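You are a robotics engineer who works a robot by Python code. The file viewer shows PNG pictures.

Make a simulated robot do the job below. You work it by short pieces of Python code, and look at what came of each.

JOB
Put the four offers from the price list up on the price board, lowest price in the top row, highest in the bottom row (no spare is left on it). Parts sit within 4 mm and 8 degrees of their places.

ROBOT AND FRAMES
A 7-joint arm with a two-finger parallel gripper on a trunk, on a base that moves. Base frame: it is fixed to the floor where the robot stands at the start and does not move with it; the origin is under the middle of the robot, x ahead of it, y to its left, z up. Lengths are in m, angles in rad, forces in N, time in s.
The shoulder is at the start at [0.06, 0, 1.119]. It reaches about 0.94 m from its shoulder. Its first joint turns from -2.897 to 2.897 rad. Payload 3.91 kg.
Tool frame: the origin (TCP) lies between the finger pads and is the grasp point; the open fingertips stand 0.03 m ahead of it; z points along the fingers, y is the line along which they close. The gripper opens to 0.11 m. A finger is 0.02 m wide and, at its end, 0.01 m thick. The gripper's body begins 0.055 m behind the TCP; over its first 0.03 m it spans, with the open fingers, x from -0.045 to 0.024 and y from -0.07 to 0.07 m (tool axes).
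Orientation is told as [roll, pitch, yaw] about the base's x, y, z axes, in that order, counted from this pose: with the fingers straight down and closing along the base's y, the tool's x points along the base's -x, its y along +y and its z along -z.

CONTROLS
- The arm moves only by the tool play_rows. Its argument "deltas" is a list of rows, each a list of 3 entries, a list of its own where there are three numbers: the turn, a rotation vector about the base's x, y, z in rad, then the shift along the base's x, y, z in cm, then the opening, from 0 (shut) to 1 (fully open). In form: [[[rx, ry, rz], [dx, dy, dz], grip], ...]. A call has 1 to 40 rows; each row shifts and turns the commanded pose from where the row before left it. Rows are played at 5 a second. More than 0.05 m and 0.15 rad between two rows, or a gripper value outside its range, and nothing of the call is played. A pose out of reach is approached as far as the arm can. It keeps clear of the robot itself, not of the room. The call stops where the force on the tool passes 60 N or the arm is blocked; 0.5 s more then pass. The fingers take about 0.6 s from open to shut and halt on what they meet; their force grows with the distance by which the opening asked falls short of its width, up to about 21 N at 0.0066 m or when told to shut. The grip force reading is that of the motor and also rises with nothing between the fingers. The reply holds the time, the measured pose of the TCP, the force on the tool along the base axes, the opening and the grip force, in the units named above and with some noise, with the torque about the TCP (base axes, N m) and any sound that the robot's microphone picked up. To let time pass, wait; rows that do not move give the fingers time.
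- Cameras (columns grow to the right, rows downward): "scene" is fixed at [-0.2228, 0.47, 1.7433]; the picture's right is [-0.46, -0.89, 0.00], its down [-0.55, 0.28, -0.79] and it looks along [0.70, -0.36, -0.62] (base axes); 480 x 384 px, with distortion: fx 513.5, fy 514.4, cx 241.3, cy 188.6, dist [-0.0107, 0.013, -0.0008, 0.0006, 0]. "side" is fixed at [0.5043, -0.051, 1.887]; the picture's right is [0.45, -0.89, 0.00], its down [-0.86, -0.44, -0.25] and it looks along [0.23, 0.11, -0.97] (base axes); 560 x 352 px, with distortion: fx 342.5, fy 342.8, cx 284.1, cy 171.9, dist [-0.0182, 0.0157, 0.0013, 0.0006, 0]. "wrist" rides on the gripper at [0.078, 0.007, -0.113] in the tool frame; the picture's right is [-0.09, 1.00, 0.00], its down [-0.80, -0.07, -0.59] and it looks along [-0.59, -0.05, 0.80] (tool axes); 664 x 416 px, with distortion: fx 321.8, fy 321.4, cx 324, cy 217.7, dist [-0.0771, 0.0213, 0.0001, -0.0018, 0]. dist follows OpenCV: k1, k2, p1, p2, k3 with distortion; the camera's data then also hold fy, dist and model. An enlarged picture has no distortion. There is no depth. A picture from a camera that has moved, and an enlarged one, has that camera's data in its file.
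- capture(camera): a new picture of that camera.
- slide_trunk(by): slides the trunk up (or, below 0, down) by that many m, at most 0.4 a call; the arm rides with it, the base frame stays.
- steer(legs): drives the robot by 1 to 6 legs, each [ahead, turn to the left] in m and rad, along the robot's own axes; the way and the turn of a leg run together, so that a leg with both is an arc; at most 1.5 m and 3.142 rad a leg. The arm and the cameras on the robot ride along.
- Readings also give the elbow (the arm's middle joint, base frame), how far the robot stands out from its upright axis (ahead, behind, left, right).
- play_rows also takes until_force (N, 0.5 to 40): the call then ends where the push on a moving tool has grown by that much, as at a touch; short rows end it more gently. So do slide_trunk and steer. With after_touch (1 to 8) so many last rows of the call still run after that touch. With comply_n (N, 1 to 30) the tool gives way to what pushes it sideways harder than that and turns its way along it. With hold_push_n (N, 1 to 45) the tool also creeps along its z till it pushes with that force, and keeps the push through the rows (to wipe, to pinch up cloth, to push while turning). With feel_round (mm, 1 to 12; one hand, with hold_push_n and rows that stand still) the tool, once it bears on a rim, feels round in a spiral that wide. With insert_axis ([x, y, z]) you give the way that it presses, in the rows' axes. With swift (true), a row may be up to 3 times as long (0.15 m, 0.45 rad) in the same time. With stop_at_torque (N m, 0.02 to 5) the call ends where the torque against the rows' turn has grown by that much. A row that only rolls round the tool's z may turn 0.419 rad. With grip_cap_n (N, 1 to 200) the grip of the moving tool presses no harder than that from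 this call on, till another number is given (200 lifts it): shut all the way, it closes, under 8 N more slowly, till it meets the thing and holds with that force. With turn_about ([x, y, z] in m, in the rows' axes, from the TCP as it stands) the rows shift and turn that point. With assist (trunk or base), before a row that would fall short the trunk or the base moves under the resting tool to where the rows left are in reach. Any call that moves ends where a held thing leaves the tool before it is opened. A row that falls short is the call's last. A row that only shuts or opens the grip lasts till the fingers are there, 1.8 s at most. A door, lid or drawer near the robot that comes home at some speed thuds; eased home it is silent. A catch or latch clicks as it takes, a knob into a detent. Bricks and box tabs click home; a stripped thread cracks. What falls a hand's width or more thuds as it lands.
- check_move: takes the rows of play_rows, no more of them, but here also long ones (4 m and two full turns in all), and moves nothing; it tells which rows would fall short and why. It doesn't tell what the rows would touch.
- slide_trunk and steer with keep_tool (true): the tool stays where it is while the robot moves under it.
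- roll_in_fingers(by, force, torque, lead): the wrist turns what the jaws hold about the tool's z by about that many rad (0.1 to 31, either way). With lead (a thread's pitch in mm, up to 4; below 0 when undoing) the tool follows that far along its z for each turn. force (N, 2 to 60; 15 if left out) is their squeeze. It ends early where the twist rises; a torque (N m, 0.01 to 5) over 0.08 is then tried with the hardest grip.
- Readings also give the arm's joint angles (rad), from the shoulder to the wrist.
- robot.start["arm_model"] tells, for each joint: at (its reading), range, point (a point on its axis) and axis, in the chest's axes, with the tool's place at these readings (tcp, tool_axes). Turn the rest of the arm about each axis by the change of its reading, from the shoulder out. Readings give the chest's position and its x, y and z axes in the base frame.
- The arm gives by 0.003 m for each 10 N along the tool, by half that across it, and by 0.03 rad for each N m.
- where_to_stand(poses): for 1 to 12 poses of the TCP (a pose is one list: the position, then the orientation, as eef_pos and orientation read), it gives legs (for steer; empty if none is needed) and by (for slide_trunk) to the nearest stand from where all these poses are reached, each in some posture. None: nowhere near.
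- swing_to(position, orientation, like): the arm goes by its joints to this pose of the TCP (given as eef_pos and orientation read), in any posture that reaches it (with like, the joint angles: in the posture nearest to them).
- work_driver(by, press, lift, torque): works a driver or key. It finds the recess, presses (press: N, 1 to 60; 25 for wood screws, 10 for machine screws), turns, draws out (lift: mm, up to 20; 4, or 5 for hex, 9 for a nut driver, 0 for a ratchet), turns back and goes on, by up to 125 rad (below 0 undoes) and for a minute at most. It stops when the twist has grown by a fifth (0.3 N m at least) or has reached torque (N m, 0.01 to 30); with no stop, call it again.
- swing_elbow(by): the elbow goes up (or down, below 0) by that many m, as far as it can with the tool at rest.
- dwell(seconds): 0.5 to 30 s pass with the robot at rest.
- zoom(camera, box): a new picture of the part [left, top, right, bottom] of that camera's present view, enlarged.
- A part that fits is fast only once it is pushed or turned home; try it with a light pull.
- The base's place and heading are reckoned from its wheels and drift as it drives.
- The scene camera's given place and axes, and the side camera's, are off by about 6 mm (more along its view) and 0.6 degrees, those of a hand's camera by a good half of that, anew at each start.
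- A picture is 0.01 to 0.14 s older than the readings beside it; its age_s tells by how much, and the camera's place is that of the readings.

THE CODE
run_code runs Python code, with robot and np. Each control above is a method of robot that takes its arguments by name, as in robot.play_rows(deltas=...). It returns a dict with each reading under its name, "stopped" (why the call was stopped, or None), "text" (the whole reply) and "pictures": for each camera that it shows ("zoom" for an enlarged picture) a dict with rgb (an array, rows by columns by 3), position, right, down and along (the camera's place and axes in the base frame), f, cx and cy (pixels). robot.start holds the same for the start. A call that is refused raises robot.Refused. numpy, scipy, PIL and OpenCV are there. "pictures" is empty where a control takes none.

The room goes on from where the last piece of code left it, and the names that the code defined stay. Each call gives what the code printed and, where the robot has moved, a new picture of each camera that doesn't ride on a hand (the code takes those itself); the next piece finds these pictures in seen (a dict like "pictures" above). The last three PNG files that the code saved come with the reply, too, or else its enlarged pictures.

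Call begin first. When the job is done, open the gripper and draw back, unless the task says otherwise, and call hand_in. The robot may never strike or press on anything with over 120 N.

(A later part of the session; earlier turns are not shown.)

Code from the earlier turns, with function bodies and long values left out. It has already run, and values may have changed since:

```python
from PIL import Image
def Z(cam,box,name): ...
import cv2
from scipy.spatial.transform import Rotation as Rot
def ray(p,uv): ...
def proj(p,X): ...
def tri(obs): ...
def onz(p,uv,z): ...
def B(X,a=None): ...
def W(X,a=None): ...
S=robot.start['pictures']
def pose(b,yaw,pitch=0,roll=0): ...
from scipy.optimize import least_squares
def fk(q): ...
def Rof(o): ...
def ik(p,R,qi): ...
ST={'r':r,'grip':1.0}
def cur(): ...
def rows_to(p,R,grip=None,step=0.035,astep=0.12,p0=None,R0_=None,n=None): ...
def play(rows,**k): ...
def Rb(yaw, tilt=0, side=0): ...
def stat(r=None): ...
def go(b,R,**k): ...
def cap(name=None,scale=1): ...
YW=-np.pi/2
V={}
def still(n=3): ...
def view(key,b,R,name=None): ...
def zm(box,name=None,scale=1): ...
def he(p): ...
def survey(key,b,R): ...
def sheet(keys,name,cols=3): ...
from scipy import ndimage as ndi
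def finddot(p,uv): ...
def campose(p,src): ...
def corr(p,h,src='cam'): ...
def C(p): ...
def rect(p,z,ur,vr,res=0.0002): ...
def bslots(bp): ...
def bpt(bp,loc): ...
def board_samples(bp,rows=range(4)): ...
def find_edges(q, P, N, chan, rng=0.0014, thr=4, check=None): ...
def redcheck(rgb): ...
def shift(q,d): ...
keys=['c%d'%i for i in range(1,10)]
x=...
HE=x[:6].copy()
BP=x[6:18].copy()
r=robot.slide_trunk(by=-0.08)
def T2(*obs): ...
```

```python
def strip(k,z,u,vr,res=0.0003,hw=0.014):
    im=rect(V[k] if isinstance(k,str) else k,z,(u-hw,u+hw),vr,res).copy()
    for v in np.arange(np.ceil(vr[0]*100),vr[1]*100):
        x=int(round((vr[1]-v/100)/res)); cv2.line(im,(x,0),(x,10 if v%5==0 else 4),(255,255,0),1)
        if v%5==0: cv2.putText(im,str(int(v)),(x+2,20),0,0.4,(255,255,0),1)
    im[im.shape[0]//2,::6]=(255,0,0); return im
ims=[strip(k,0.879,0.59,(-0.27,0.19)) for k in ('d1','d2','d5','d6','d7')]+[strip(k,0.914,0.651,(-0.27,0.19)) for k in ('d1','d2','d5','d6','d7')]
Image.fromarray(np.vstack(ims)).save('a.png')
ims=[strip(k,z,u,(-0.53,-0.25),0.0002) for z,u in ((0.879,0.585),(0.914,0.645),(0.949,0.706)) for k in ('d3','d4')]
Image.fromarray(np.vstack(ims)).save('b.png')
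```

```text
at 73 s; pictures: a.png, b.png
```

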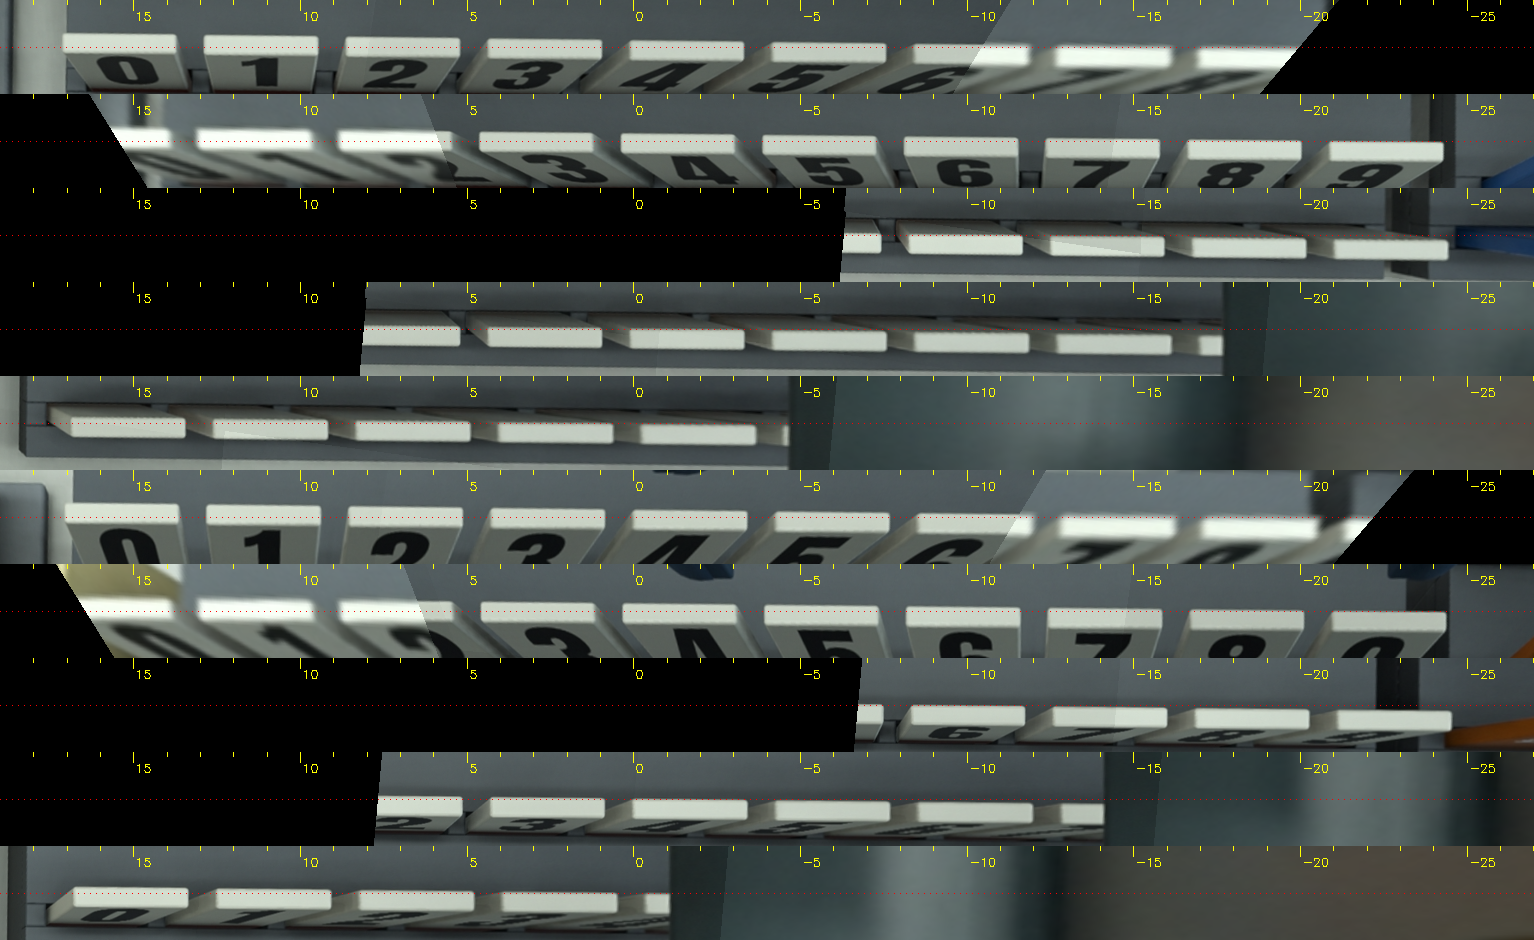

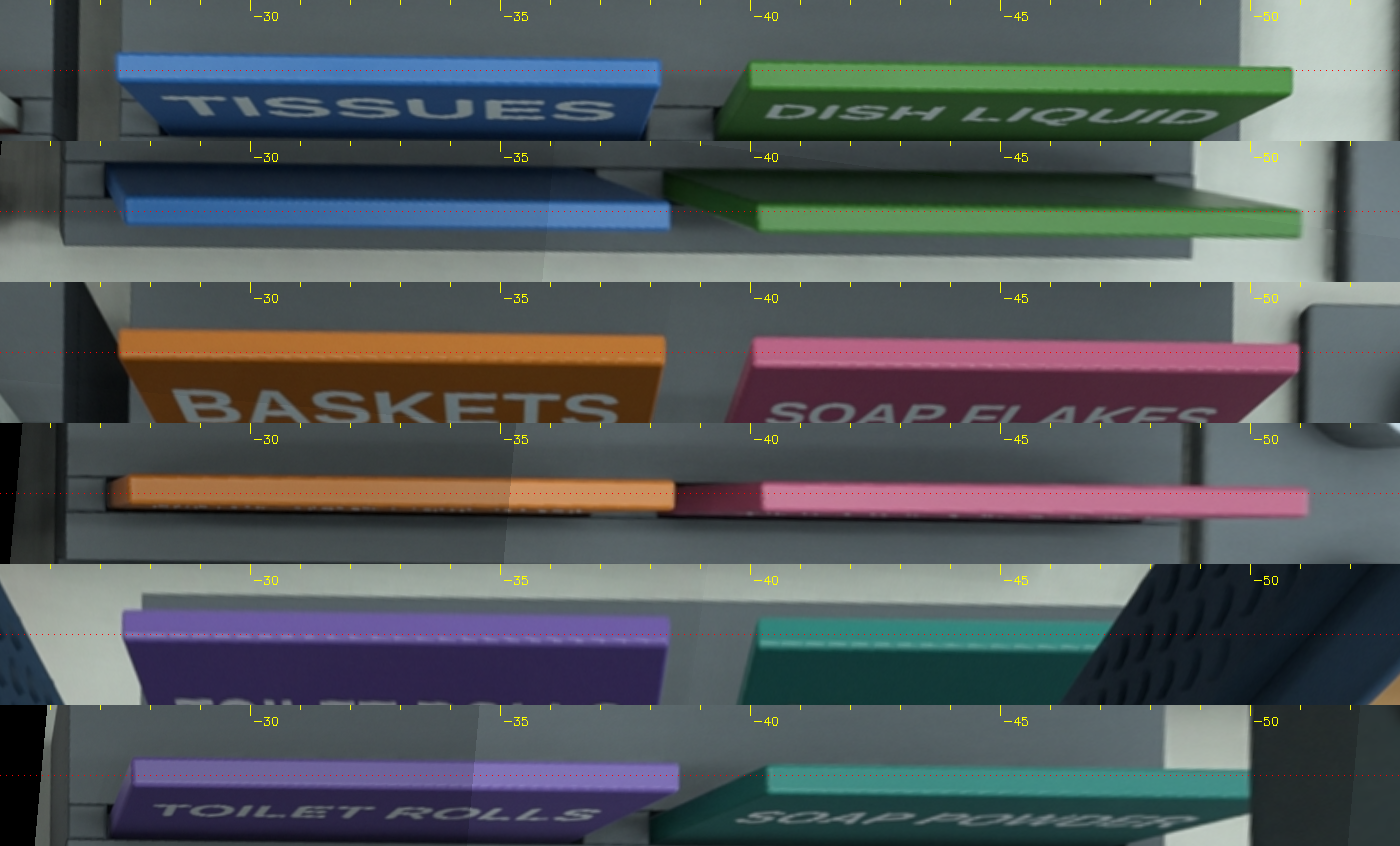

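```python
def tray_centers(tp,nr,nc):
    return np.array([[W(np.array([tp[5]*j,-tp[4]*i,tp[6]*j]),tp[3])+tp[:3] for i in range(nc)] for j in range(nr)])
def tray_samples(tp,nr,nc):
    P=[];N=[];I=[]; L,T=tp[7:9]
    for j in range(nr):
        for i in range(nc):
            c=np.array([tp[5]*j,-tp[4]*i,tp[6]*j])
            for t in np.linspace(-.4,.4,5):
                for sg in (-1,1): P.append(c+[sg*T/2,t*L,0]); N.append([-sg,0,0]); I.append((j,i))
            for t in (-.2,0,.2):
                for sg in (-1,1): P.append(c+[t*T,sg*L/2,0]); N.append([0,-sg,0]); I.append((j,i))
    return W(W(np.array(P),tp[3])+tp[:3]),W(W(np.array(N,float),tp[3])),np.array(I)
def fit_tray(tp,nr,nc,keys,chanf):
    x=np.r_[tp,np.zeros(6*len(keys))]
    for it in range(3):
        P,N,I=tray_samples(x[:9],nr,nc); E=[]
        for ki,k in enumerate(keys):
            for z in V[k]['z']:
                q=shift(C(z),x[9+6*ki:15+6*ki]); e=find_edges(q,P,N,chanf(z['rgb']),rng=0.002 if it==0 else 0.001,thr=5)
                if len(e[0]): E.append((ki,z,e))
        def f(x):
            P,N,I=tray_samples(x[:9],nr,nc)
            res=np.concatenate([np.sum((proj(shift(C(z),x[9+6*ki:15+6*ki]),P[i])-uv)*nn,1) for ki,z,(i,uv,nn) in E])
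            res=np.sign(res)*np.sqrt(2*0.5**2*(np.sqrt(1+(res/0.5)**2)-1))
            return np.r_[res,(x[9:].reshape(-1,6)/[0.0002,0.0002,0.0002,0.0006,0.0006,0.0006]).ravel()]
        s=least_squares(f,x,x_scale=1e-3,max_nfev=8); x=s.x
        print(len(s.fun),np.sqrt(np.mean(s.fun**2)).round(2),x[:9])
    print((x[9:].reshape(-1,6)*1000).round(1))
    return x[:9]
TPd=fit_tray(np.array([0.589,0.153,0.8815,-0.012,0.042,0.06,0.035,0.034,0.006]),2,10,['d1','d2','d5','d6','d7'],lambda im:im.mean(2))
TPc=fit_tray(np.array([0.5845,-0.327,0.881,-0.012,0.1255,0.0605,0.035,0.108,0.006]),3,2,['d3','d4'],lambda im:im.max(2))
DC=tray_centers(TPd,2,10); CC=tray_centers(TPc,3,2); print(DC[:,[0,9]],CC)
```

```text
1232 0.39 [ 0.5898  0.1532  0.8831 -0.0114  0.0419  0.0599  0.0349  0.0337  0.0058]
1270 0.32 [ 0.5897  0.1532  0.8831 -0.0114  0.0419  0.0599  0.0349  0.0337  0.0058]
1270 0.32 [ 0.5897  0.1532  0.8831 -0.0114  0.0419  0.0599  0.0349  0.0337  0.0058]
[[ 0.1 -0.3 -0.2 -0.5 -0.2  0.5]
 [-0.2 -0.1  0.3  0.4  0.3 -0.2]
 [-0.5  0.2  0.3  0.2  1.1  0. ]
 [ 0.3 -0.1 -0.1  0.5 -0.3  0.2]
 [ 0.3  0.3 -0.4  1.3 -0.4  0.5]]
225 0.54 [ 0.5846 -0.3284  0.8816 -0.0118  0.1254  0.0602  0.0352  0.1079  0.0056]
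249 0.49 [ 0.5845 -0.3284  0.8817 -0.0121  0.1253  0.0602  0.0351  0.1078  0.0055]
249 0.5 [ 0.5845 -0.3284  0.8817 -0.012   0.1253  0.0602  0.0351  0.1078  0.0055]
[[ 0.2 -0.1 -0.1 -0.5 -0.6 -0.1]
 [-0.2  0.1  0.1  0.3  0.7 -0.4]]
[[[ 0.5897  0.1532  0.8831]
  [ 0.5854 -0.2242  0.8831]]

 [[ 0.6496  0.1526  0.918 ]
  [ 0.6453 -0.2249  0.918 ]]] [[[ 0.5845 -0.3284  0.8817]
  [ 0.583  -0.4537  0.8817]]

 [[ 0.6447 -0.3291  0.9169]
  [ 0.6432 -0.4545  0.9169]]

 [[ 0.7049 -0.3299  0.952 ]
  [ 0.7034 -0.4552  0.952 ]]]
at 73 s; pictures: none, as the robot has not moved
```

```python
print(B(tri([(C(V['d7']['z'][0]),(497,132)),(C(V['d1']['z'][1]),(288,90))])[0]))
print(B(tri([(C(V['d7']['z'][1]),(151,137)),(C(V['d1']['z'][1]),(290,301))])[0]))
YAW=YW-0.012; RT=Rb(YAW)
go([0.585,-0.40,1.03],RT,grip=0.22); still(); stat()
def T2W(X,r=None):
    r=r or ST['r']; return np.array(r['eef_pos'])+np.atleast_2d(X)@Rof(r['orientation']).T
def draw(p,polys,name=None,scale=1.5,col=(255,255,0)):
    im=cv2.resize(p['rgb'],None,fx=scale,fy=scale,interpolation=cv2.INTER_CUBIC); q=C(p)
    for poly in polys:
        uv=(proj(q,poly)+0.5)*scale-0.5
        cv2.polylines(im,[np.round(uv*16).astype(np.int32)],True,col,1,cv2.LINE_AA,4)
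    if name: Image.fromarray(im).save(name)
    return im
def fingers(gap,r=None):
    return [T2W([[x,s*(gap/2+t),0.03] for x,t in ((-.01,0),(.01,0),(.01,.01),(-.01,.01))],r) for s in (-1,1)]
p=zm([220,100,460,250]); draw(p,fingers(ST['r']['finger_gap']),'a.png'); cap('b.png',1.5);
```

```text
[0.5758 0.1783 0.8416]
[0.6344 0.177  0.8774]
t 77.8 B [ 0.5853 -0.4011  1.0291] o [-0.003  0.005 -1.581] F [ 0.1 -0.6  0.4] gap 0.0243 0.1 q [0.813, 0.295, 0.019, 1.979, -0.007, 0.873, 0.815] trunk [-0.524, 0.086]
at 78 s; pictures: scene, side, a.png, b.png
```

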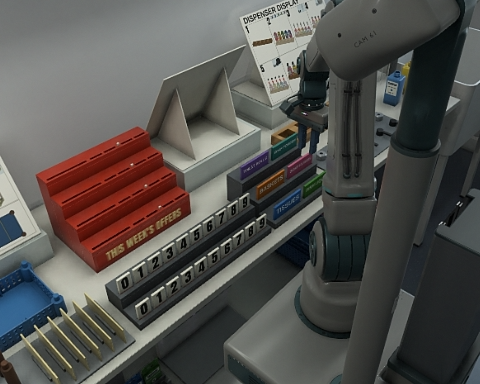

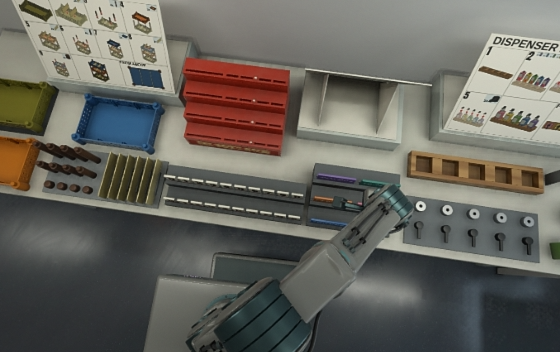

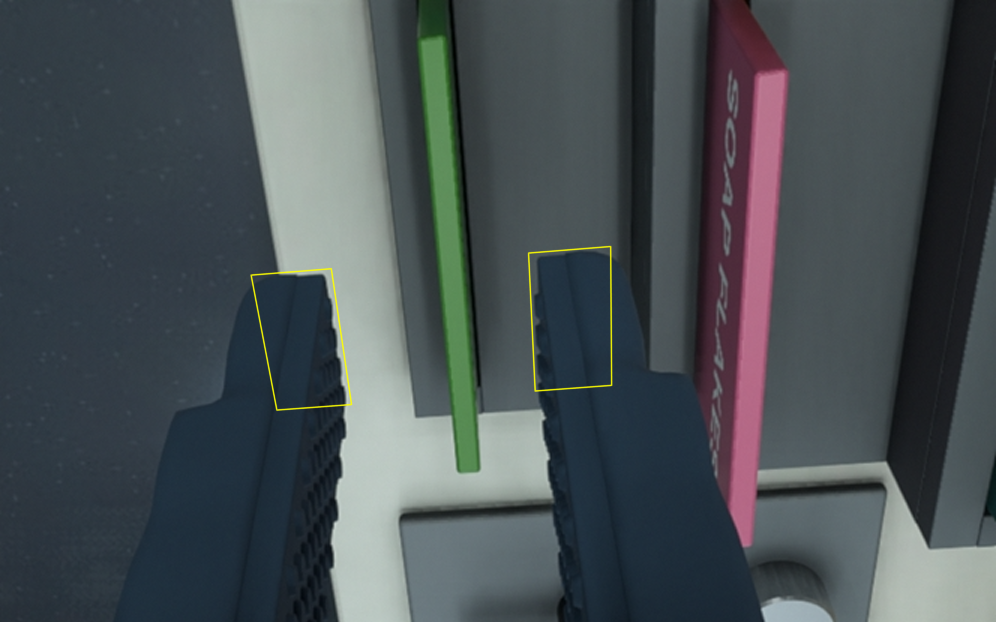

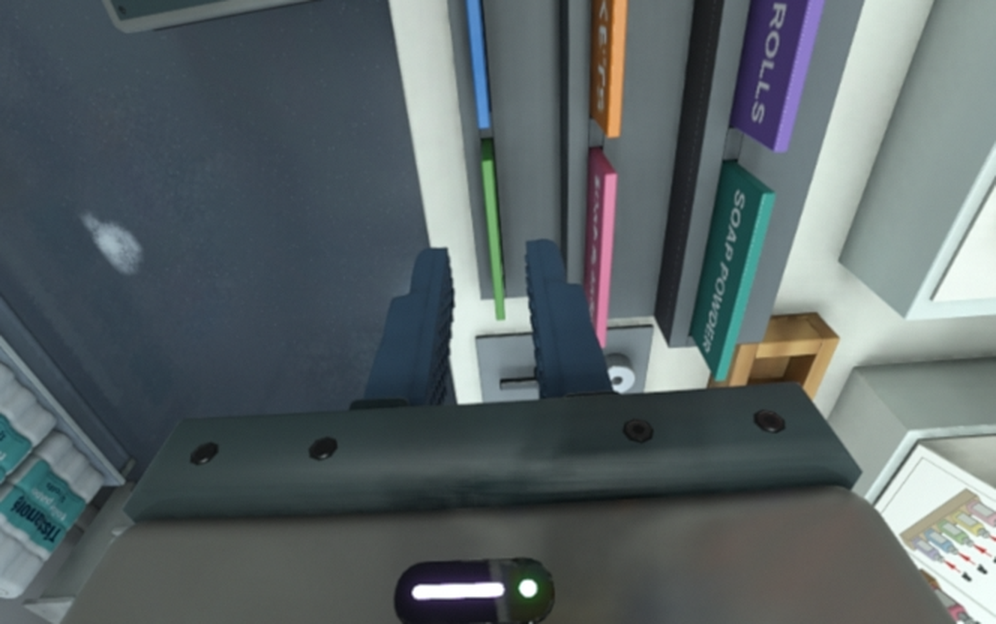

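```python
def err(b,R):
    p,Rc=cur(); return np.array(b)-B(p), B(Rot.from_matrix(R@Rc.T).as_rotvec())
def settle(b,R,tol=0.0005,atol=0.003,n=5,gain=0.85,verbose=False):
    for i in range(n):
        e,w=err(b,R)
        if verbose: print('  err mm',(e*1000).round(1),'mrad',(w*1000).round(1))
        if np.abs(e[:2]).max()<tol and abs(e[2])<2*tol and np.abs(w).max()<atol: break
        g=ST['grip']; z=[[0,0,0],[0,0,0],g]
        play([[list(map(float,W(w)*gain)),list(map(float,W(e)*100*gain)),g],z,z])
    return err(b,R)
def path(bs,R,step=0.035,grip=None,tail=2,**k):
    p0,Rc=cur(); rows=[]
    for b in bs:
        rows+=rows_to(W(b),R,grip=grip,step=step,p0=p0,R0_=Rc); p0,Rc=W(b),R
    rows+=[[[0,0,0],[0,0,0],rows[-1][2]]]*tail
    return play(rows,**k)
def toprect(c,L,T=0.006,dz=0):
    return W(W(np.array([[-T/2,-L/2,dz],[T/2,-L/2,dz],[T/2,L/2,dz],[-T/2,L/2,dz]]),-0.012)+c)
c=CC[0,1]
path([c+[0,0,0.045]],RT); settle(c+[0,0,0.045],RT,verbose=True); stat()
p=zm([220,60,460,290]); draw(p,[toprect(c,0.108)]+fingers(ST['r']['finger_gap']),'a.png')
path([c+[0,0,0.003]],RT,step=0.01,until_force=4); settle(c+[0,0,0.003],RT,verbose=True); stat()
p=cap(); draw(p,[toprect(c,0.108)],'b.png');
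```

```text
err mm [ 0.2 -1.   0.5] mrad [ 0.   2.  -0.8]
  err mm [-1.3  0.4 -0.1] mrad [ 0.   2.  -0.8]
  err mm [ 2.3 -0.7 -1.1] mrad [ 0.   2.  -0.8]
  err mm [-1.3  1.2  0.5] mrad [ 5.9 -5.1 -3.8]
  err mm [-0.5  0.6  0.6] mrad [-1.   1.   8.2]
t 82.8 B [ 0.5833 -0.4532  0.9276] o [ 0.002  0.    -1.581] F [-0.4 -0.2 -0.3] gap 0.0243 0.0 q [0.895, 0.539, 0.019, 1.939, -0.016, 0.663, 0.738] trunk [-0.524, 0.086]
  err mm [ 0.8 -0.1  0.8] mrad [ 0.   2.  -1.8]
  err mm [-0.9  0.5  1. ] mrad [ 0.   0.  -1.8]
  err mm [ 1.4  0.4 -0.9] mrad [ 0.   2.  -1.8]
  err mm [-0.2 -0.9 -0.9] mrad [-1.1 -7.   4.2]
  err mm [-0.6 -0.9  0.2] mrad [-0.1 -5.   0.2]
t 88.8 B [ 0.5821 -0.4552  0.8831] o [ 0.007  0.    -1.585] F [0.3 0.4 0.3] gap 0.0243 0.0 q [0.899, 0.627, 0.014, 1.946, -0.005, 0.564, 0.73] trunk [-0.524, 0.086]
Traceback (most recent call last):
  File "code21", line 9, in draw
    im=cv2.resize(p['rgb'],None,fx=scale,fy=scale,interpolation=cv2.INTER_CUBIC); q=C(p)
                                                                                    ~^^^
  File "code15", line 3, in C
    def C(p): return corr(p,HE,'eef')
                     ~~~~^^^^^^^^^^^^
  File "code14", line 36, in corr
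    o,R=campose(p,src); q=dict(p); q['position']=o+R@h[:3]; R=R@Rot.from_rotvec(h[3:6]).as_matrix()
        ~~~~~~~^^^^^^^
  File "code14", line 34, in campose
    r=p['r']; Rt=Rof(r['orientation']); return np.array(r['eef_pos'])+Rt@TC,Rt@RC
      ~^^^^^
KeyError: 'r'
at 89 s; pictures: scene, side, a.png
```

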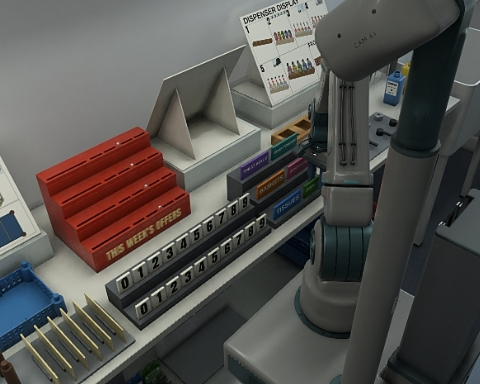

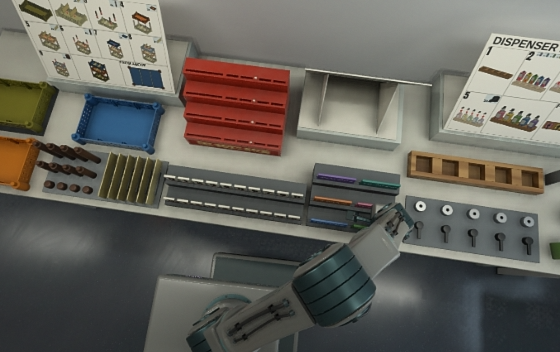

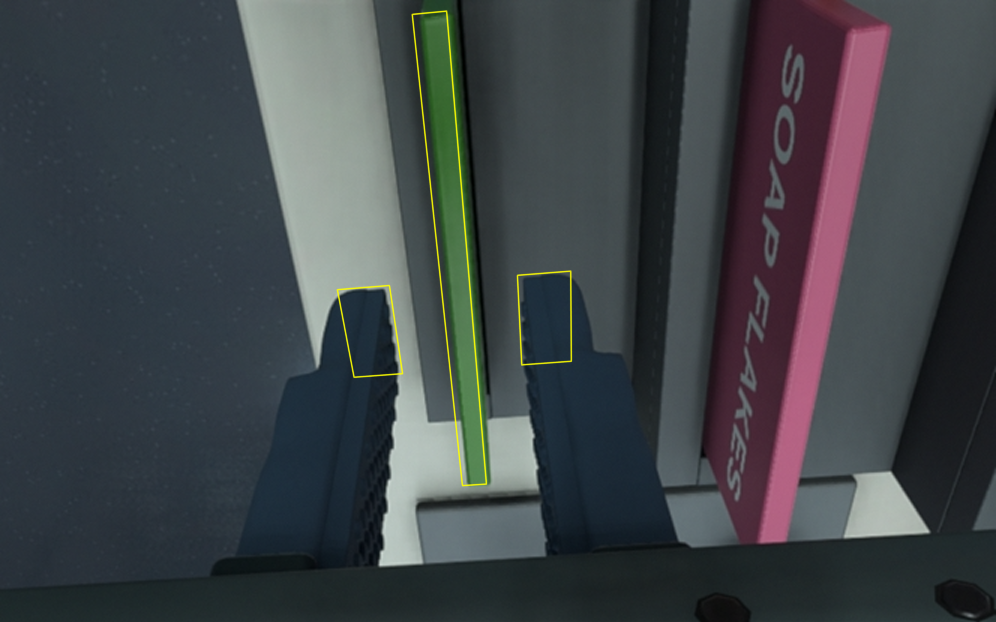

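```python
def cap(name=None,scale=1):
    p=robot.capture(camera='wrist')['pictures']['wrist']; p['r']={k:v for k,v in ST['r'].items() if k!='pictures'}
    if name: Image.fromarray(p['rgb']).resize((int(664*scale),int(416*scale)),Image.LANCZOS).save(name)
    return p
p=zm([110,20,550,295]); draw(p,[toprect(c,0.108)],'b.png');
def meas_top(p,c,L,chanf=lambda im:im.max(2),rng=0.0025):
    # offset of the part's top (u,v,yaw) in the frame of this reading
    x=np.zeros(3); q=C(p)
    def mod(x):
        P=[];N=[];T=0.0057
        for t in np.linspace(-.45,.45,21):
            for sg in (-1,1): P.append([sg*T/2,t*L,0]); N.append([-sg,0,0])
        for t in (-.25,-.1,.1,.25):
            for sg in (-1,1): P.append([t*T,sg*(L-0.0003)/2,0]); N.append([0,-sg,0])
        return W(W(np.array(P),-0.012+x[2])+c+[x[0],x[1],0]),W(W(np.array(N,float),-0.012))
    for it in range(2):
        P,N=mod(x); i,uv,nn=find_edges(q,P,N,chanf(p['rgb']),rng=rng if it==0 else 0.0008,thr=3)
        s=least_squares(lambda x:np.r_[np.sum((proj(q,mod(x)[0][i])-uv)*nn,1),x/[0.01,0.01,0.02]],x,x_scale=1e-3,loss='cauchy',f_scale=0.7); x=s.x
    return x,len(i),np.median(np.abs(s.fun))
m=meas_top(p,c,0.108); print(m, 'part-TCP',(c+[m[0][0],m[0][1],0]-B(ST['r']['eef_pos']))*1000)
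```

```text
(array([0.0008, 0.0004, 0.0026]), 38, np.float64(0.2933058807096006)) part-TCP [ 1.7002  1.838  -1.3822]
at 89 s; pictures: b.png
```

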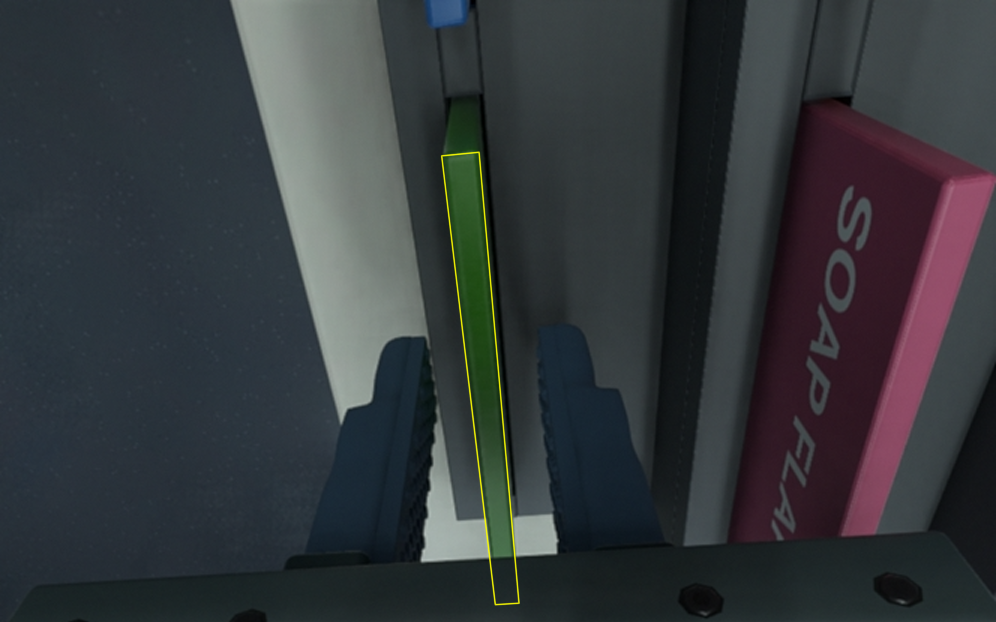

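```python
def nudge(d,w=(0,0,0),tail=3,**k):
    g=ST['grip']; z=[[0,0,0],[0,0,0],g]
    return play([[list(map(float,W(w))),list(map(float,W(d)*100)),g]]+[z]*tail,**k)
cm=np.zeros(3)
for d in ([0,0,0],[0.001,0,0],[0.001,0,0],[0,0.001,0],[0,0.001,0],[0,0,0],[-0.001,0,0],[0.0005,0,0],[0.0005,0,0]):
    nudge(np.array(d)); cm+=d
    p=zm([110,20,550,295]); m=meas_top(p,c,0.108)
    print('cmd',cm*1000,'read',((B(ST['r']['eef_pos'])-c)*1000).round(1),'seen',(-(c+[m[0][0],m[0][1],0]-B(ST['r']['eef_pos']))*1000).round(2)[:2],round(m[0][2]*1000,1),(err(c,RT)[1]*1000).round(1),ST['r']['joint angles'])
```

```text
cmd [0. 0. 0.] read [-1.2 -1.4  1.4] seen [-1.92 -1.73] 3.4 [0.1 6.  2.2] [0.899, 0.627, 0.014, 1.946, -0.005, 0.564, 0.73]
cmd [1. 0. 0.] read [-0.8 -0.7  2.1] seen [-1.24 -0.91] -1.3 [0.1 6.  2.2] [0.897, 0.627, 0.014, 1.946, -0.005, 0.564, 0.731]
cmd [2. 0. 0.] read [-0.8 -0.8  2.1] seen [-1.27 -0.95] -1.4 [0.1 7.  2.2] [0.897, 0.627, 0.014, 1.946, -0.005, 0.564, 0.731]
cmd [2. 1. 0.] read [1.3 0.3 2.3] seen [-0.24 -0.22] 16.6 [0.1 7.  2.2] [0.894, 0.628, 0.014, 1.946, -0.003, 0.564, 0.733]
cmd [2. 2. 0.] read [ 0.2 -0.1  2.8] seen [-0.62  0.96] -3.6 [0.1 7.  2.2] [0.892, 0.623, 0.014, 1.95, -0.003, 0.564, 0.735]
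cmd [2. 2. 0.] read [ 0.3 -0.1  2.7] seen [-0.6   0.94] -4.1 [0.1 7.  2.2] [0.892, 0.625, 0.014, 1.95, -0.003, 0.564, 0.735]
cmd [1. 2. 0.] read [-2.1  0.7  4.5] seen [-1.7   1.19] 1.3 [0.1 7.  2.2] [0.894, 0.621, 0.014, 1.951, -0.003, 0.564, 0.731]
cmd [1.5 2.  0. ] read [1.5 0.9 5.1] seen [0.04 1.32] 15.5 [0.1 6.  2.2] [0.892, 0.623, 0.014, 1.948, -0.003, 0.565, 0.733]
cmd [2. 2. 0.] read [1.5 0.9 5.2] seen [0.03 1.29] 14.1 [0.1 7.  2.2] [0.892, 0.623, 0.014, 1.948, -0.003, 0.565, 0.733]
at 97 s; pictures: scene, side, 202_zoom.png, 204_zoom.png, 206_zoom.png
```

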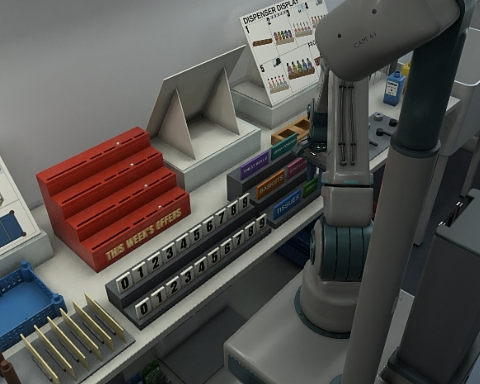

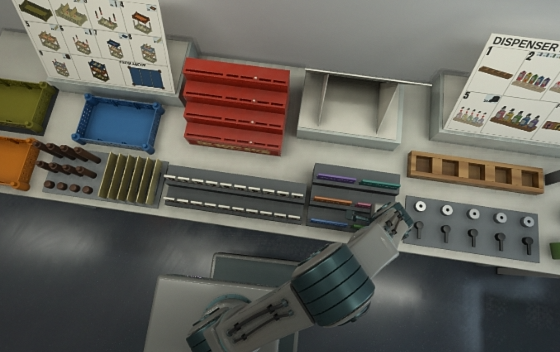

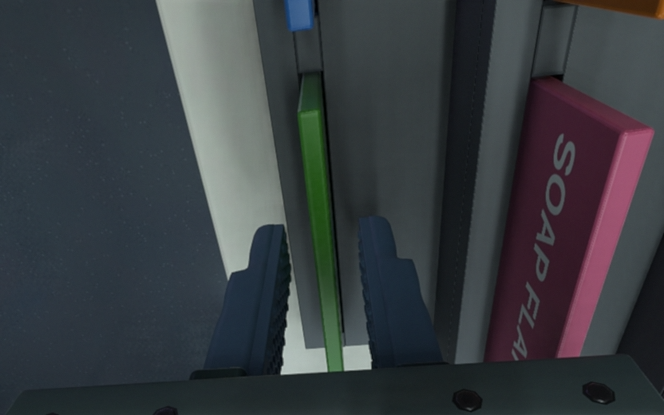

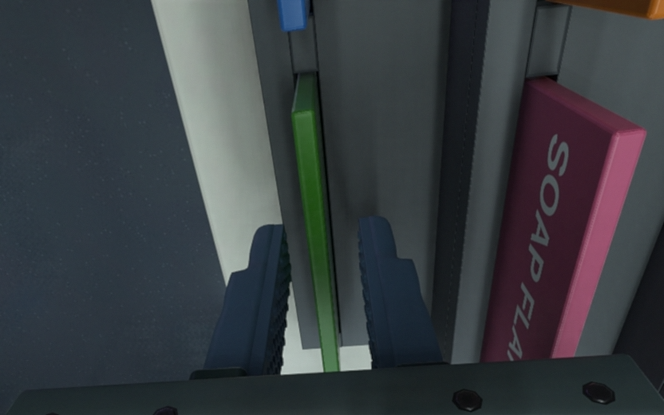

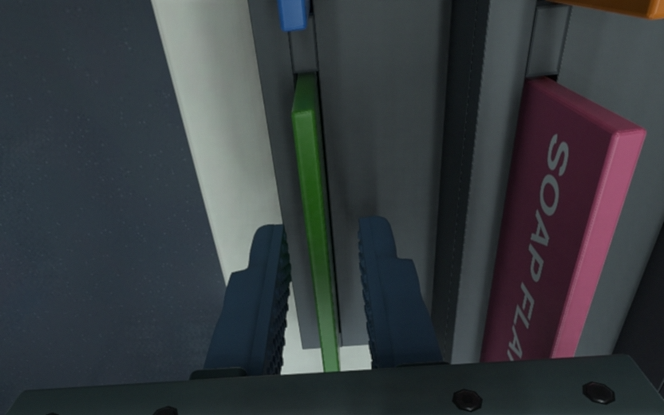

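```python
def grip(g,n=3):
    return play([[[0,0,0],[0,0,0],g]]*n)
grip(0.09,2); grip(0.0,4); stat(); print(ST['r']['text'])
g0=zm([110,20,550,295],'a.png',1.5); rg=dict(g0['r'])
play([[[0,0,0],[0,0,0.5],0.0]]*4+[[[0,0,0],[0,0,0],0.0]]*2,until_force=10); stat()
g1=zm([110,20,550,295],'b.png',1.5)
```

```text
t 98.9 B [ 0.5845 -0.4525  0.8872] o [ 0.007  0.    -1.585] F [-0.5 -0.3  0.4] gap 0.0056 21.0 q [0.892, 0.621, 0.014, 1.948, -0.003, 0.565, 0.733] trunk [-0.524, 0.086]
clock: 98.9
eef_pos: [0.7008, -0.2352, 0.8872]
orientation: [0.007, 0.0, -1.25]
contact_force: [-0.4, -0.5, 0.4]
mean force: [-0.07, 0.16, 0.38]
wrist_torque: [-0.01, -0.02, 0.0]
finger_gap: 0.0056
grip_force: 21.0
joint angles: [0.892, 0.621, 0.014, 1.948, -0.003, 0.565, 0.733]
elbow: [0.5047, -0.1292, 1.3652]
joints allow a turn about the tool's z of: [3.142, -4.712]
trunk travel left (down, up): [-0.524, 0.086]
robot x, y, heading: [0.2339, -0.0218, 0.36]
stands out: [0.42, 0.255, 0.258, 0.425]
chest position: [0.2316, -0.024, 1.0771]
chest axes: [[0.9356, 0.3531, 0.0], [-0.3531, 0.9356, 0.0], [0.0, 0.0, 1.0]]
t 100.3 B [ 0.5848 -0.4517  0.9058] o [ 0.006  0.    -1.585] F [ 0.5 -0.1 -0.3] gap 0.0056 21.1 q [0.887, 0.581, 0.01, 1.944, 0.0, 0.611, 0.735] trunk [-0.524, 0.086]
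at 100 s; pictures: scene, side, a.png, b.png
```

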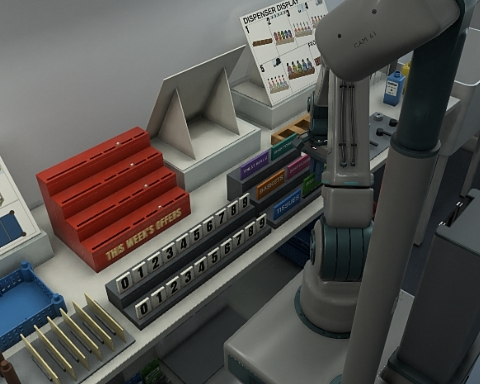

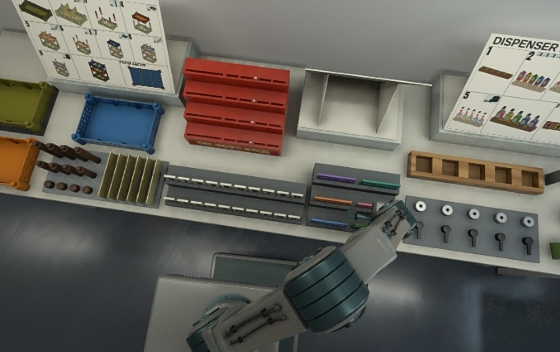

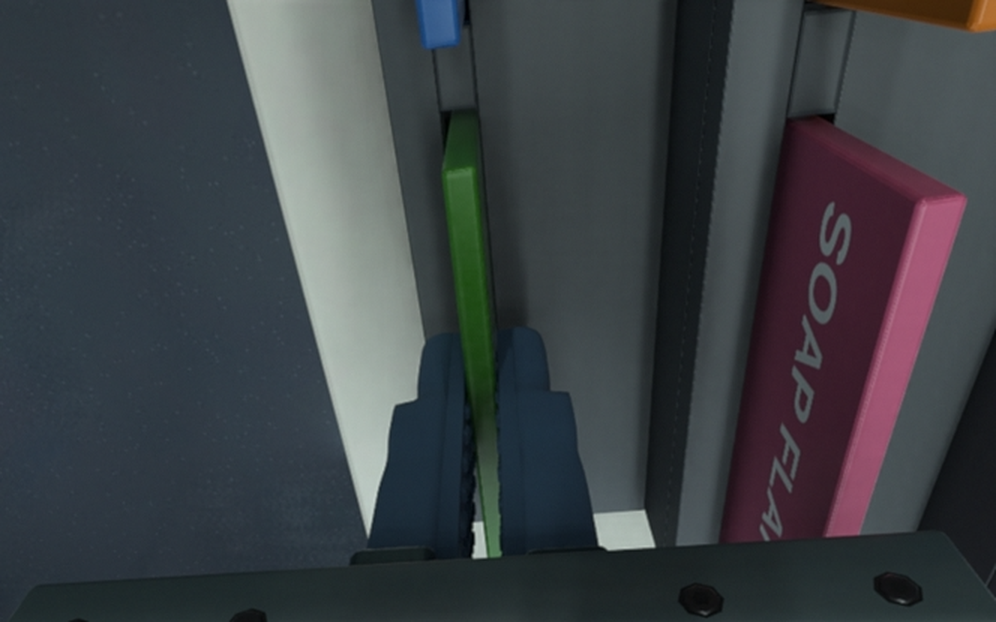

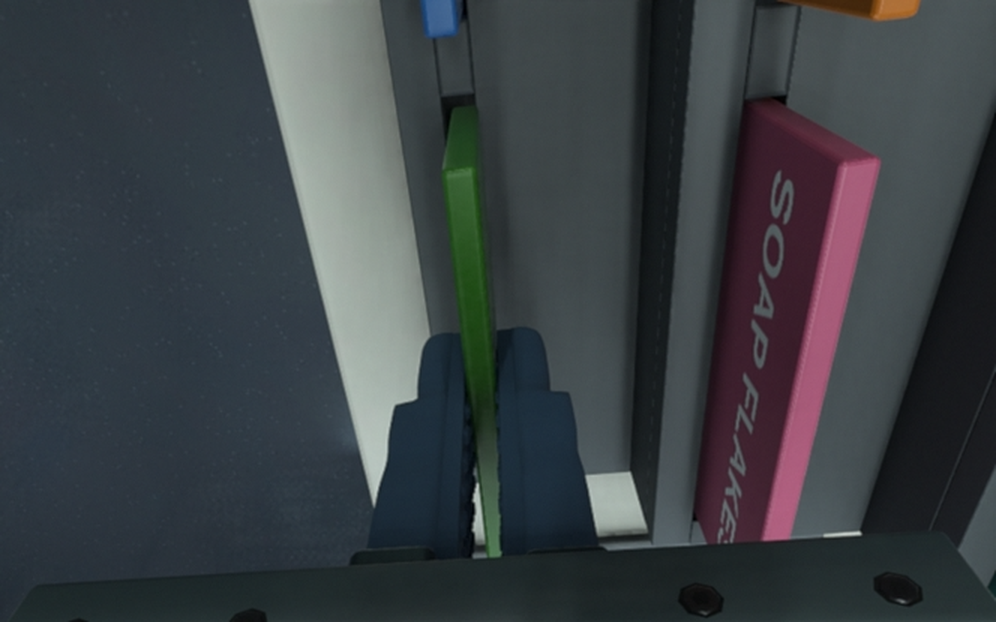

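```python
def slot(j,i):
    a,b=bslots(BP)[i]; return B(bpt(BP,[BP[4]*j,(a+b)/2,BP[5]*j]))
s0=slot(0,0); print(s0)
b=B(ST['r']['eef_pos'])
path([[b[0],b[1],1.04],[0.70,-0.15,1.04],[s0[0],s0[1],1.03],s0+[0,0,0.085]],RT); stat()
def slotrect(j,i):
    a,b=bslots(BP)[i]; w=BP[6]/2
    return bpt(BP,[[BP[4]*j+x,y,BP[5]*j] for x,y in ((-w,a),(w,a),(w,b),(-w,b))])
def heldbox(L,dx,ztop,H=0.054,T=0.006):
    return [T2W([[dx+sx*L/2,sy*T/2,z] for sx,sy in ((1,1),(1,-1),(-1,-1),(-1,1))]) for z in (ztop,ztop+H)]
p=zm([200,20,450,176]); draw(p,[slotrect(j,i) for j in (0,1) for i in (0,1)]+heldbox(0.108,-0.0013,0.0055),'a.png')
def zat(cam,X,hw,name=None,scale=1):
    u,v=proj(S[cam],X)[0]; h,w=S[cam]['rgb'].shape[:2]; hh=hw*h/w
    p=robot.zoom(camera=cam,box=[int(max(u-hw,0)),int(max(v-hh,0)),int(min(u+hw,w)),int(min(v+hh,h))])['pictures']['zoom']
    if name: Image.fromarray(p['rgb']).resize((int(p['rgb'].shape[1]*scale),int(p['rgb'].shape[0]*scale)),Image.LANCZOS).save(name)
    return p
zat('scene',W(s0+[0,0,0.03]),50,'b.png',1.5);
```

```text
[0.7941 0.0852 0.8895]
t 105.7 B [0.7955 0.0868 0.9751] o [-0.001 -0.001 -1.577] F [-0.6 -0.6 -0.5] gap 0.0056 20.7 q [-0.127, 0.648, 0.26, 1.592, -0.194, 0.932, 2.056] trunk [-0.524, 0.086]
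at 106 s; pictures: scene, side, a.png, b.png
```

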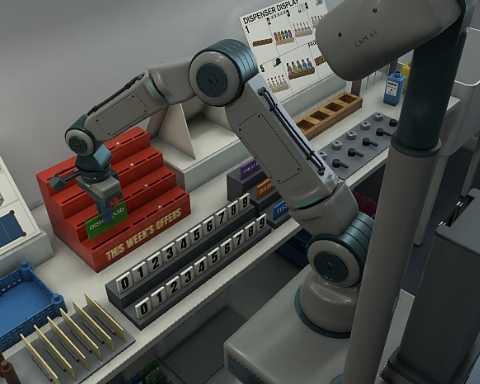

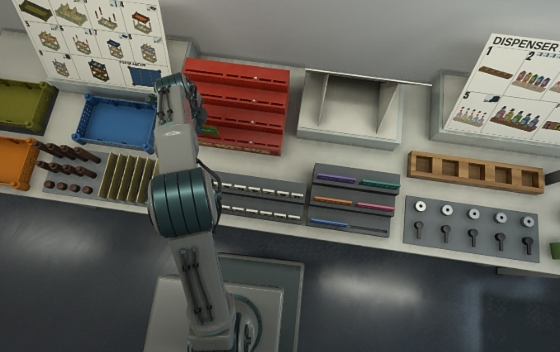

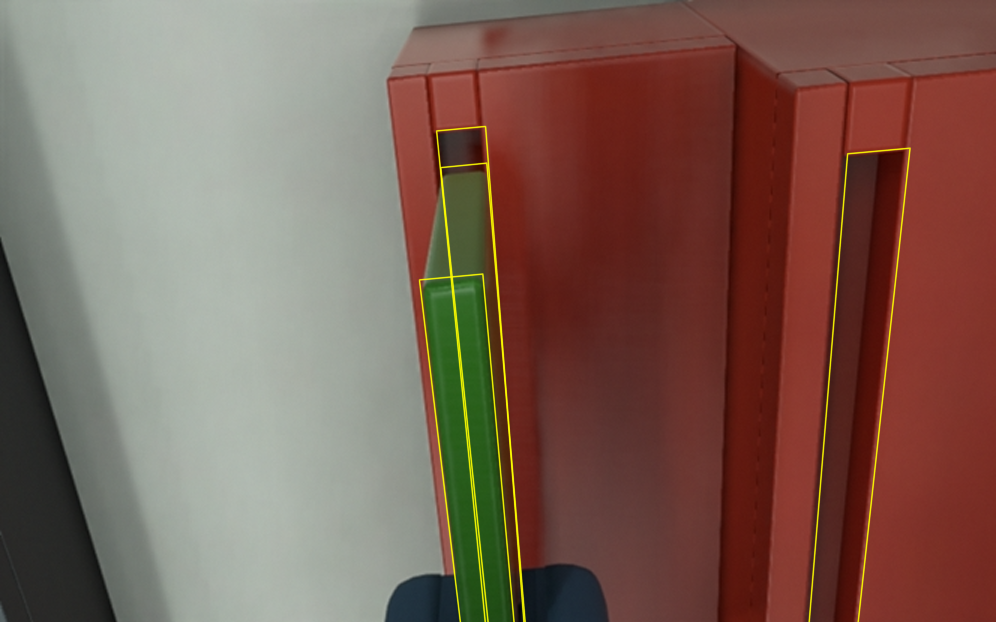

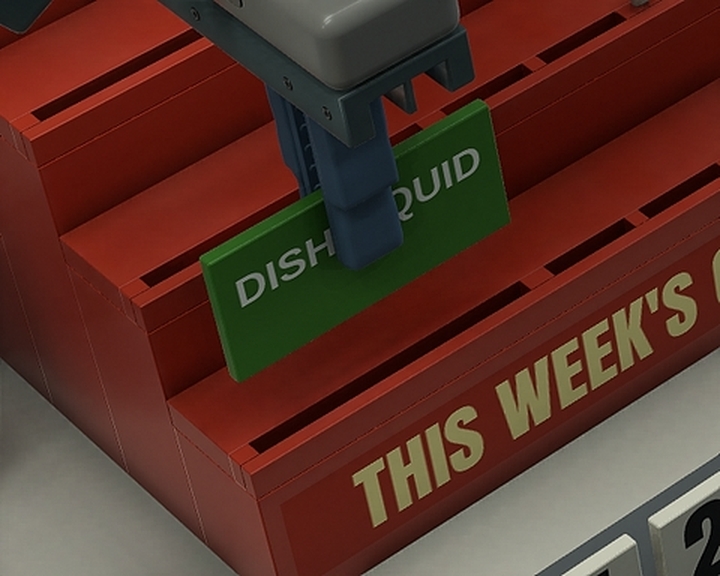

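```python
def board_fix(ps,rows=range(4)):
    # correction to the reading (world shift, rotation about camera) from the board's slot edges
    P,N=board_samples(BP,rows); x=np.zeros(6)
    for it in range(2):
        E=[]
        for z in ps:
            e=find_edges(shift(C(z),x),P,N,z['rgb'][...,0],rng=0.002 if it==0 else 0.0008,check=redcheck(z['rgb']))
            if len(e[0]): E.append((z,e))
        def f(x):
            res=np.concatenate([np.sum((proj(shift(C(z),x),P[i])-uv)*nn,1) for z,(i,uv,nn) in E])
            res=np.sign(res)*np.sqrt(0.5**2*np.log1p((res/0.5)**2))
            return np.r_[res,x/[0.001,0.001,0.001,0.0015,0.0015,0.0015]]
        s=least_squares(f,x,x_scale=1e-3); x=s.x
    return x,len(s.fun)-6,np.median(np.abs(s.fun[:-6]))
def fixpt(p,x,X):
    o=C(p)['position']; return o+x[:3]+Rot.from_rotvec(x[3:]).apply(X-o)
held=dict(L=0.108,dx=-0.002,zt=0.0055,H=0.054)
def look(j,i,name=None):
    ps=[zm([210,20,450,170]),zm([330,20,650,220])]
    x,n,m=board_fix(ps,range(max(0,j-1),min(4,j+3)))
    h=held; bot=B(fixpt(ps[0],x,T2W([[h['dx'],0,h['zt']+h['H']],[h['dx']+0.05,0,h['zt']+h['H']]])))
    e=W(bot[0]-slot(j,i),0.012); yaw=np.arctan2(-(bot[1]-bot[0])[0],(bot[1]-bot[0])[1])-BP[3]
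    print(' fix',(B(x[:3])*1000).round(1),(B(x[3:])*1000).round(1),n,round(m,2),'| bottom-slot mm',(e*1000).round(2),'yaw',round(yaw*1000,1),'tilt',(err(slot(j,i),RT)[1][:2]*-1000).round(0))
    if name:
        inv=lambda X: C(ps[0])['position']+Rot.from_rotvec(-x[3:]).apply(X-x[:3]-C(ps[0])['position'])
        draw(ps[0],[inv(slotrect(j,i))]+heldbox(h['L'],h['dx'],h['zt'],h['H']),name)
    return e,yaw,ps
tg=s0+[0,0.002,0.0595+0.004]
path([tg],RT,step=0.008,tail=3,until_force=4); stat()
e,yaw,ps=look(0,0,'a.png'); zat('scene',W(s0+[0,0,0.02]),45,'b.png',1.5);
```

```text
t 107.3 B [0.7922 0.0855 0.9524] o [-0.003  0.    -1.586] F [0.3 0.1 0.8] gap 0.0056 20.7 q [-0.136, 0.672, 0.248, 1.62, -0.197, 0.876, 2.07] trunk [-0.524, 0.086]
 fix [ 0.9  1.4 -0.7] [ 0.5 -0.3  0.3] 48 0.18 | bottom-slot mm [-1.13 -0.31  2.61] yaw -2.8 tilt [0. 3.]
at 107 s; pictures: scene, side, a.png, b.png
```

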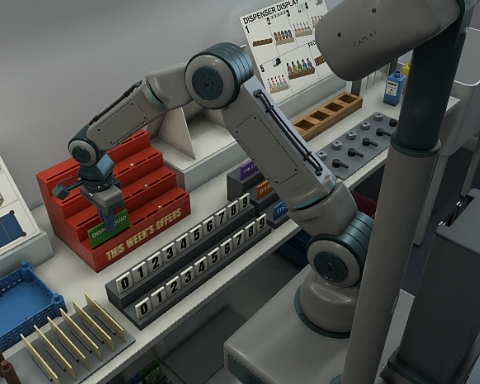

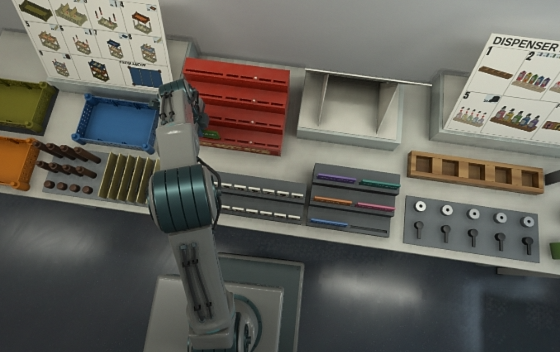

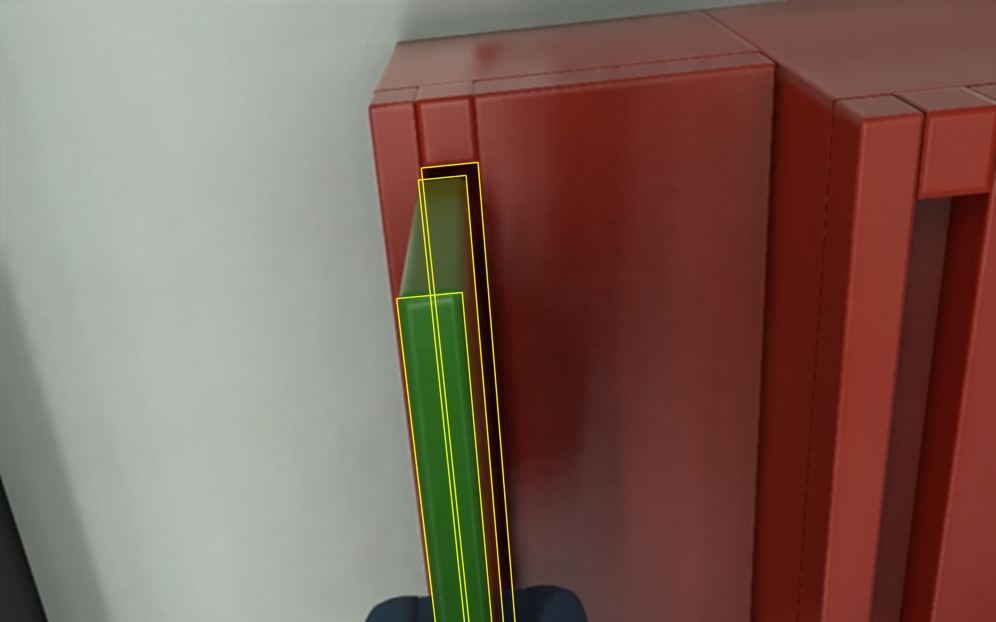

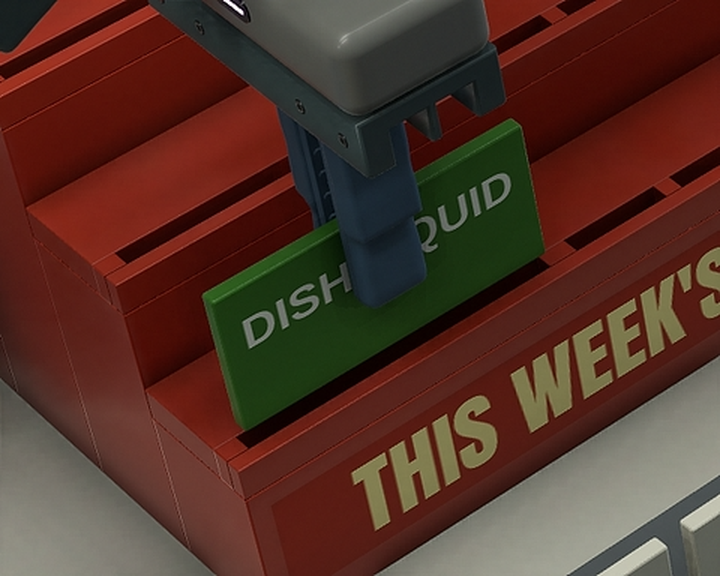

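```python
def align(j,i,h=0.003,tol=0.00042,n=6):
    for k in range(n):
        e,yaw,ps=look(j,i)
        ytol=0.005 if held['L']>0.05 else 0.015
        if np.abs(e[:2]).max()<tol and abs(yaw)<ytol: return True
        d=-e.copy(); d[2]=(h-e[2]) if abs(h-e[2])>0.001 else 0
        nudge(d*0.8,(0,0,-yaw*0.8 if abs(yaw)>ytol*0.6 else 0))
    return False
print(align(0,0))
def down(d,f=4,step=0.002):
    n=int(np.ceil(d/step)); g=ST['grip']
    return play([[[0,0,0],[0,0,-d/n*100],g]]*n+[[[0,0,0],[0,0,0],g]]*2,until_force=f)
r=down(0.010); stat(); e,yaw,ps=look(0,0,'a.png'); zat('scene',W(s0+[0,0,0.02]),45,'b.png',1.5);
```

```text
fix [ 0.9  1.4 -0.7] [ 0.5 -0.3  0.2] 48 0.16 | bottom-slot mm [-1.13 -0.31  2.61] yaw -2.8 tilt [0. 3.]
 fix [-0.2 -0.1 -0.5] [ 0.  0. -0.] 47 0.18 | bottom-slot mm [-0.29 -0.93  2.36] yaw -3.1 tilt [0. 3.]
 fix [ 0.1 -0.2  0.7] [-0.1 -0.2  0. ] 49 0.15 | bottom-slot mm [ 0.52 -0.02  2.05] yaw -3.0 tilt [0. 3.]
 fix [-0.5  0.6 -0.1] [0.1 0.1 0.1] 48 0.15 | bottom-slot mm [-0.24 -0.66  2.91] yaw -2.9 tilt [0. 3.]
 fix [-0.6  0.6 -0.1] [0.1 0.1 0.1] 48 0.14 | bottom-slot mm [-0.04 -0.34  2.42] yaw -3.0 tilt [0. 3.]
True
t 112.5 B [0.7934 0.086  0.9402] o [-0.003  0.    -1.586] F [-0.1 -0.6 -0.3] gap 0.0056 20.5 q [-0.141, 0.691, 0.241, 1.623, -0.201, 0.855, 2.072] trunk [-0.524, 0.086]
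 fix [0.5 0.8 0.2] [ 0.1 -0.2  0.1] 34 0.08 | bottom-slot mm [-0.34 -0.35 -8.68] yaw -2.9 tilt [0. 3.]
at 113 s; pictures: scene, side, a.png, b.png
```

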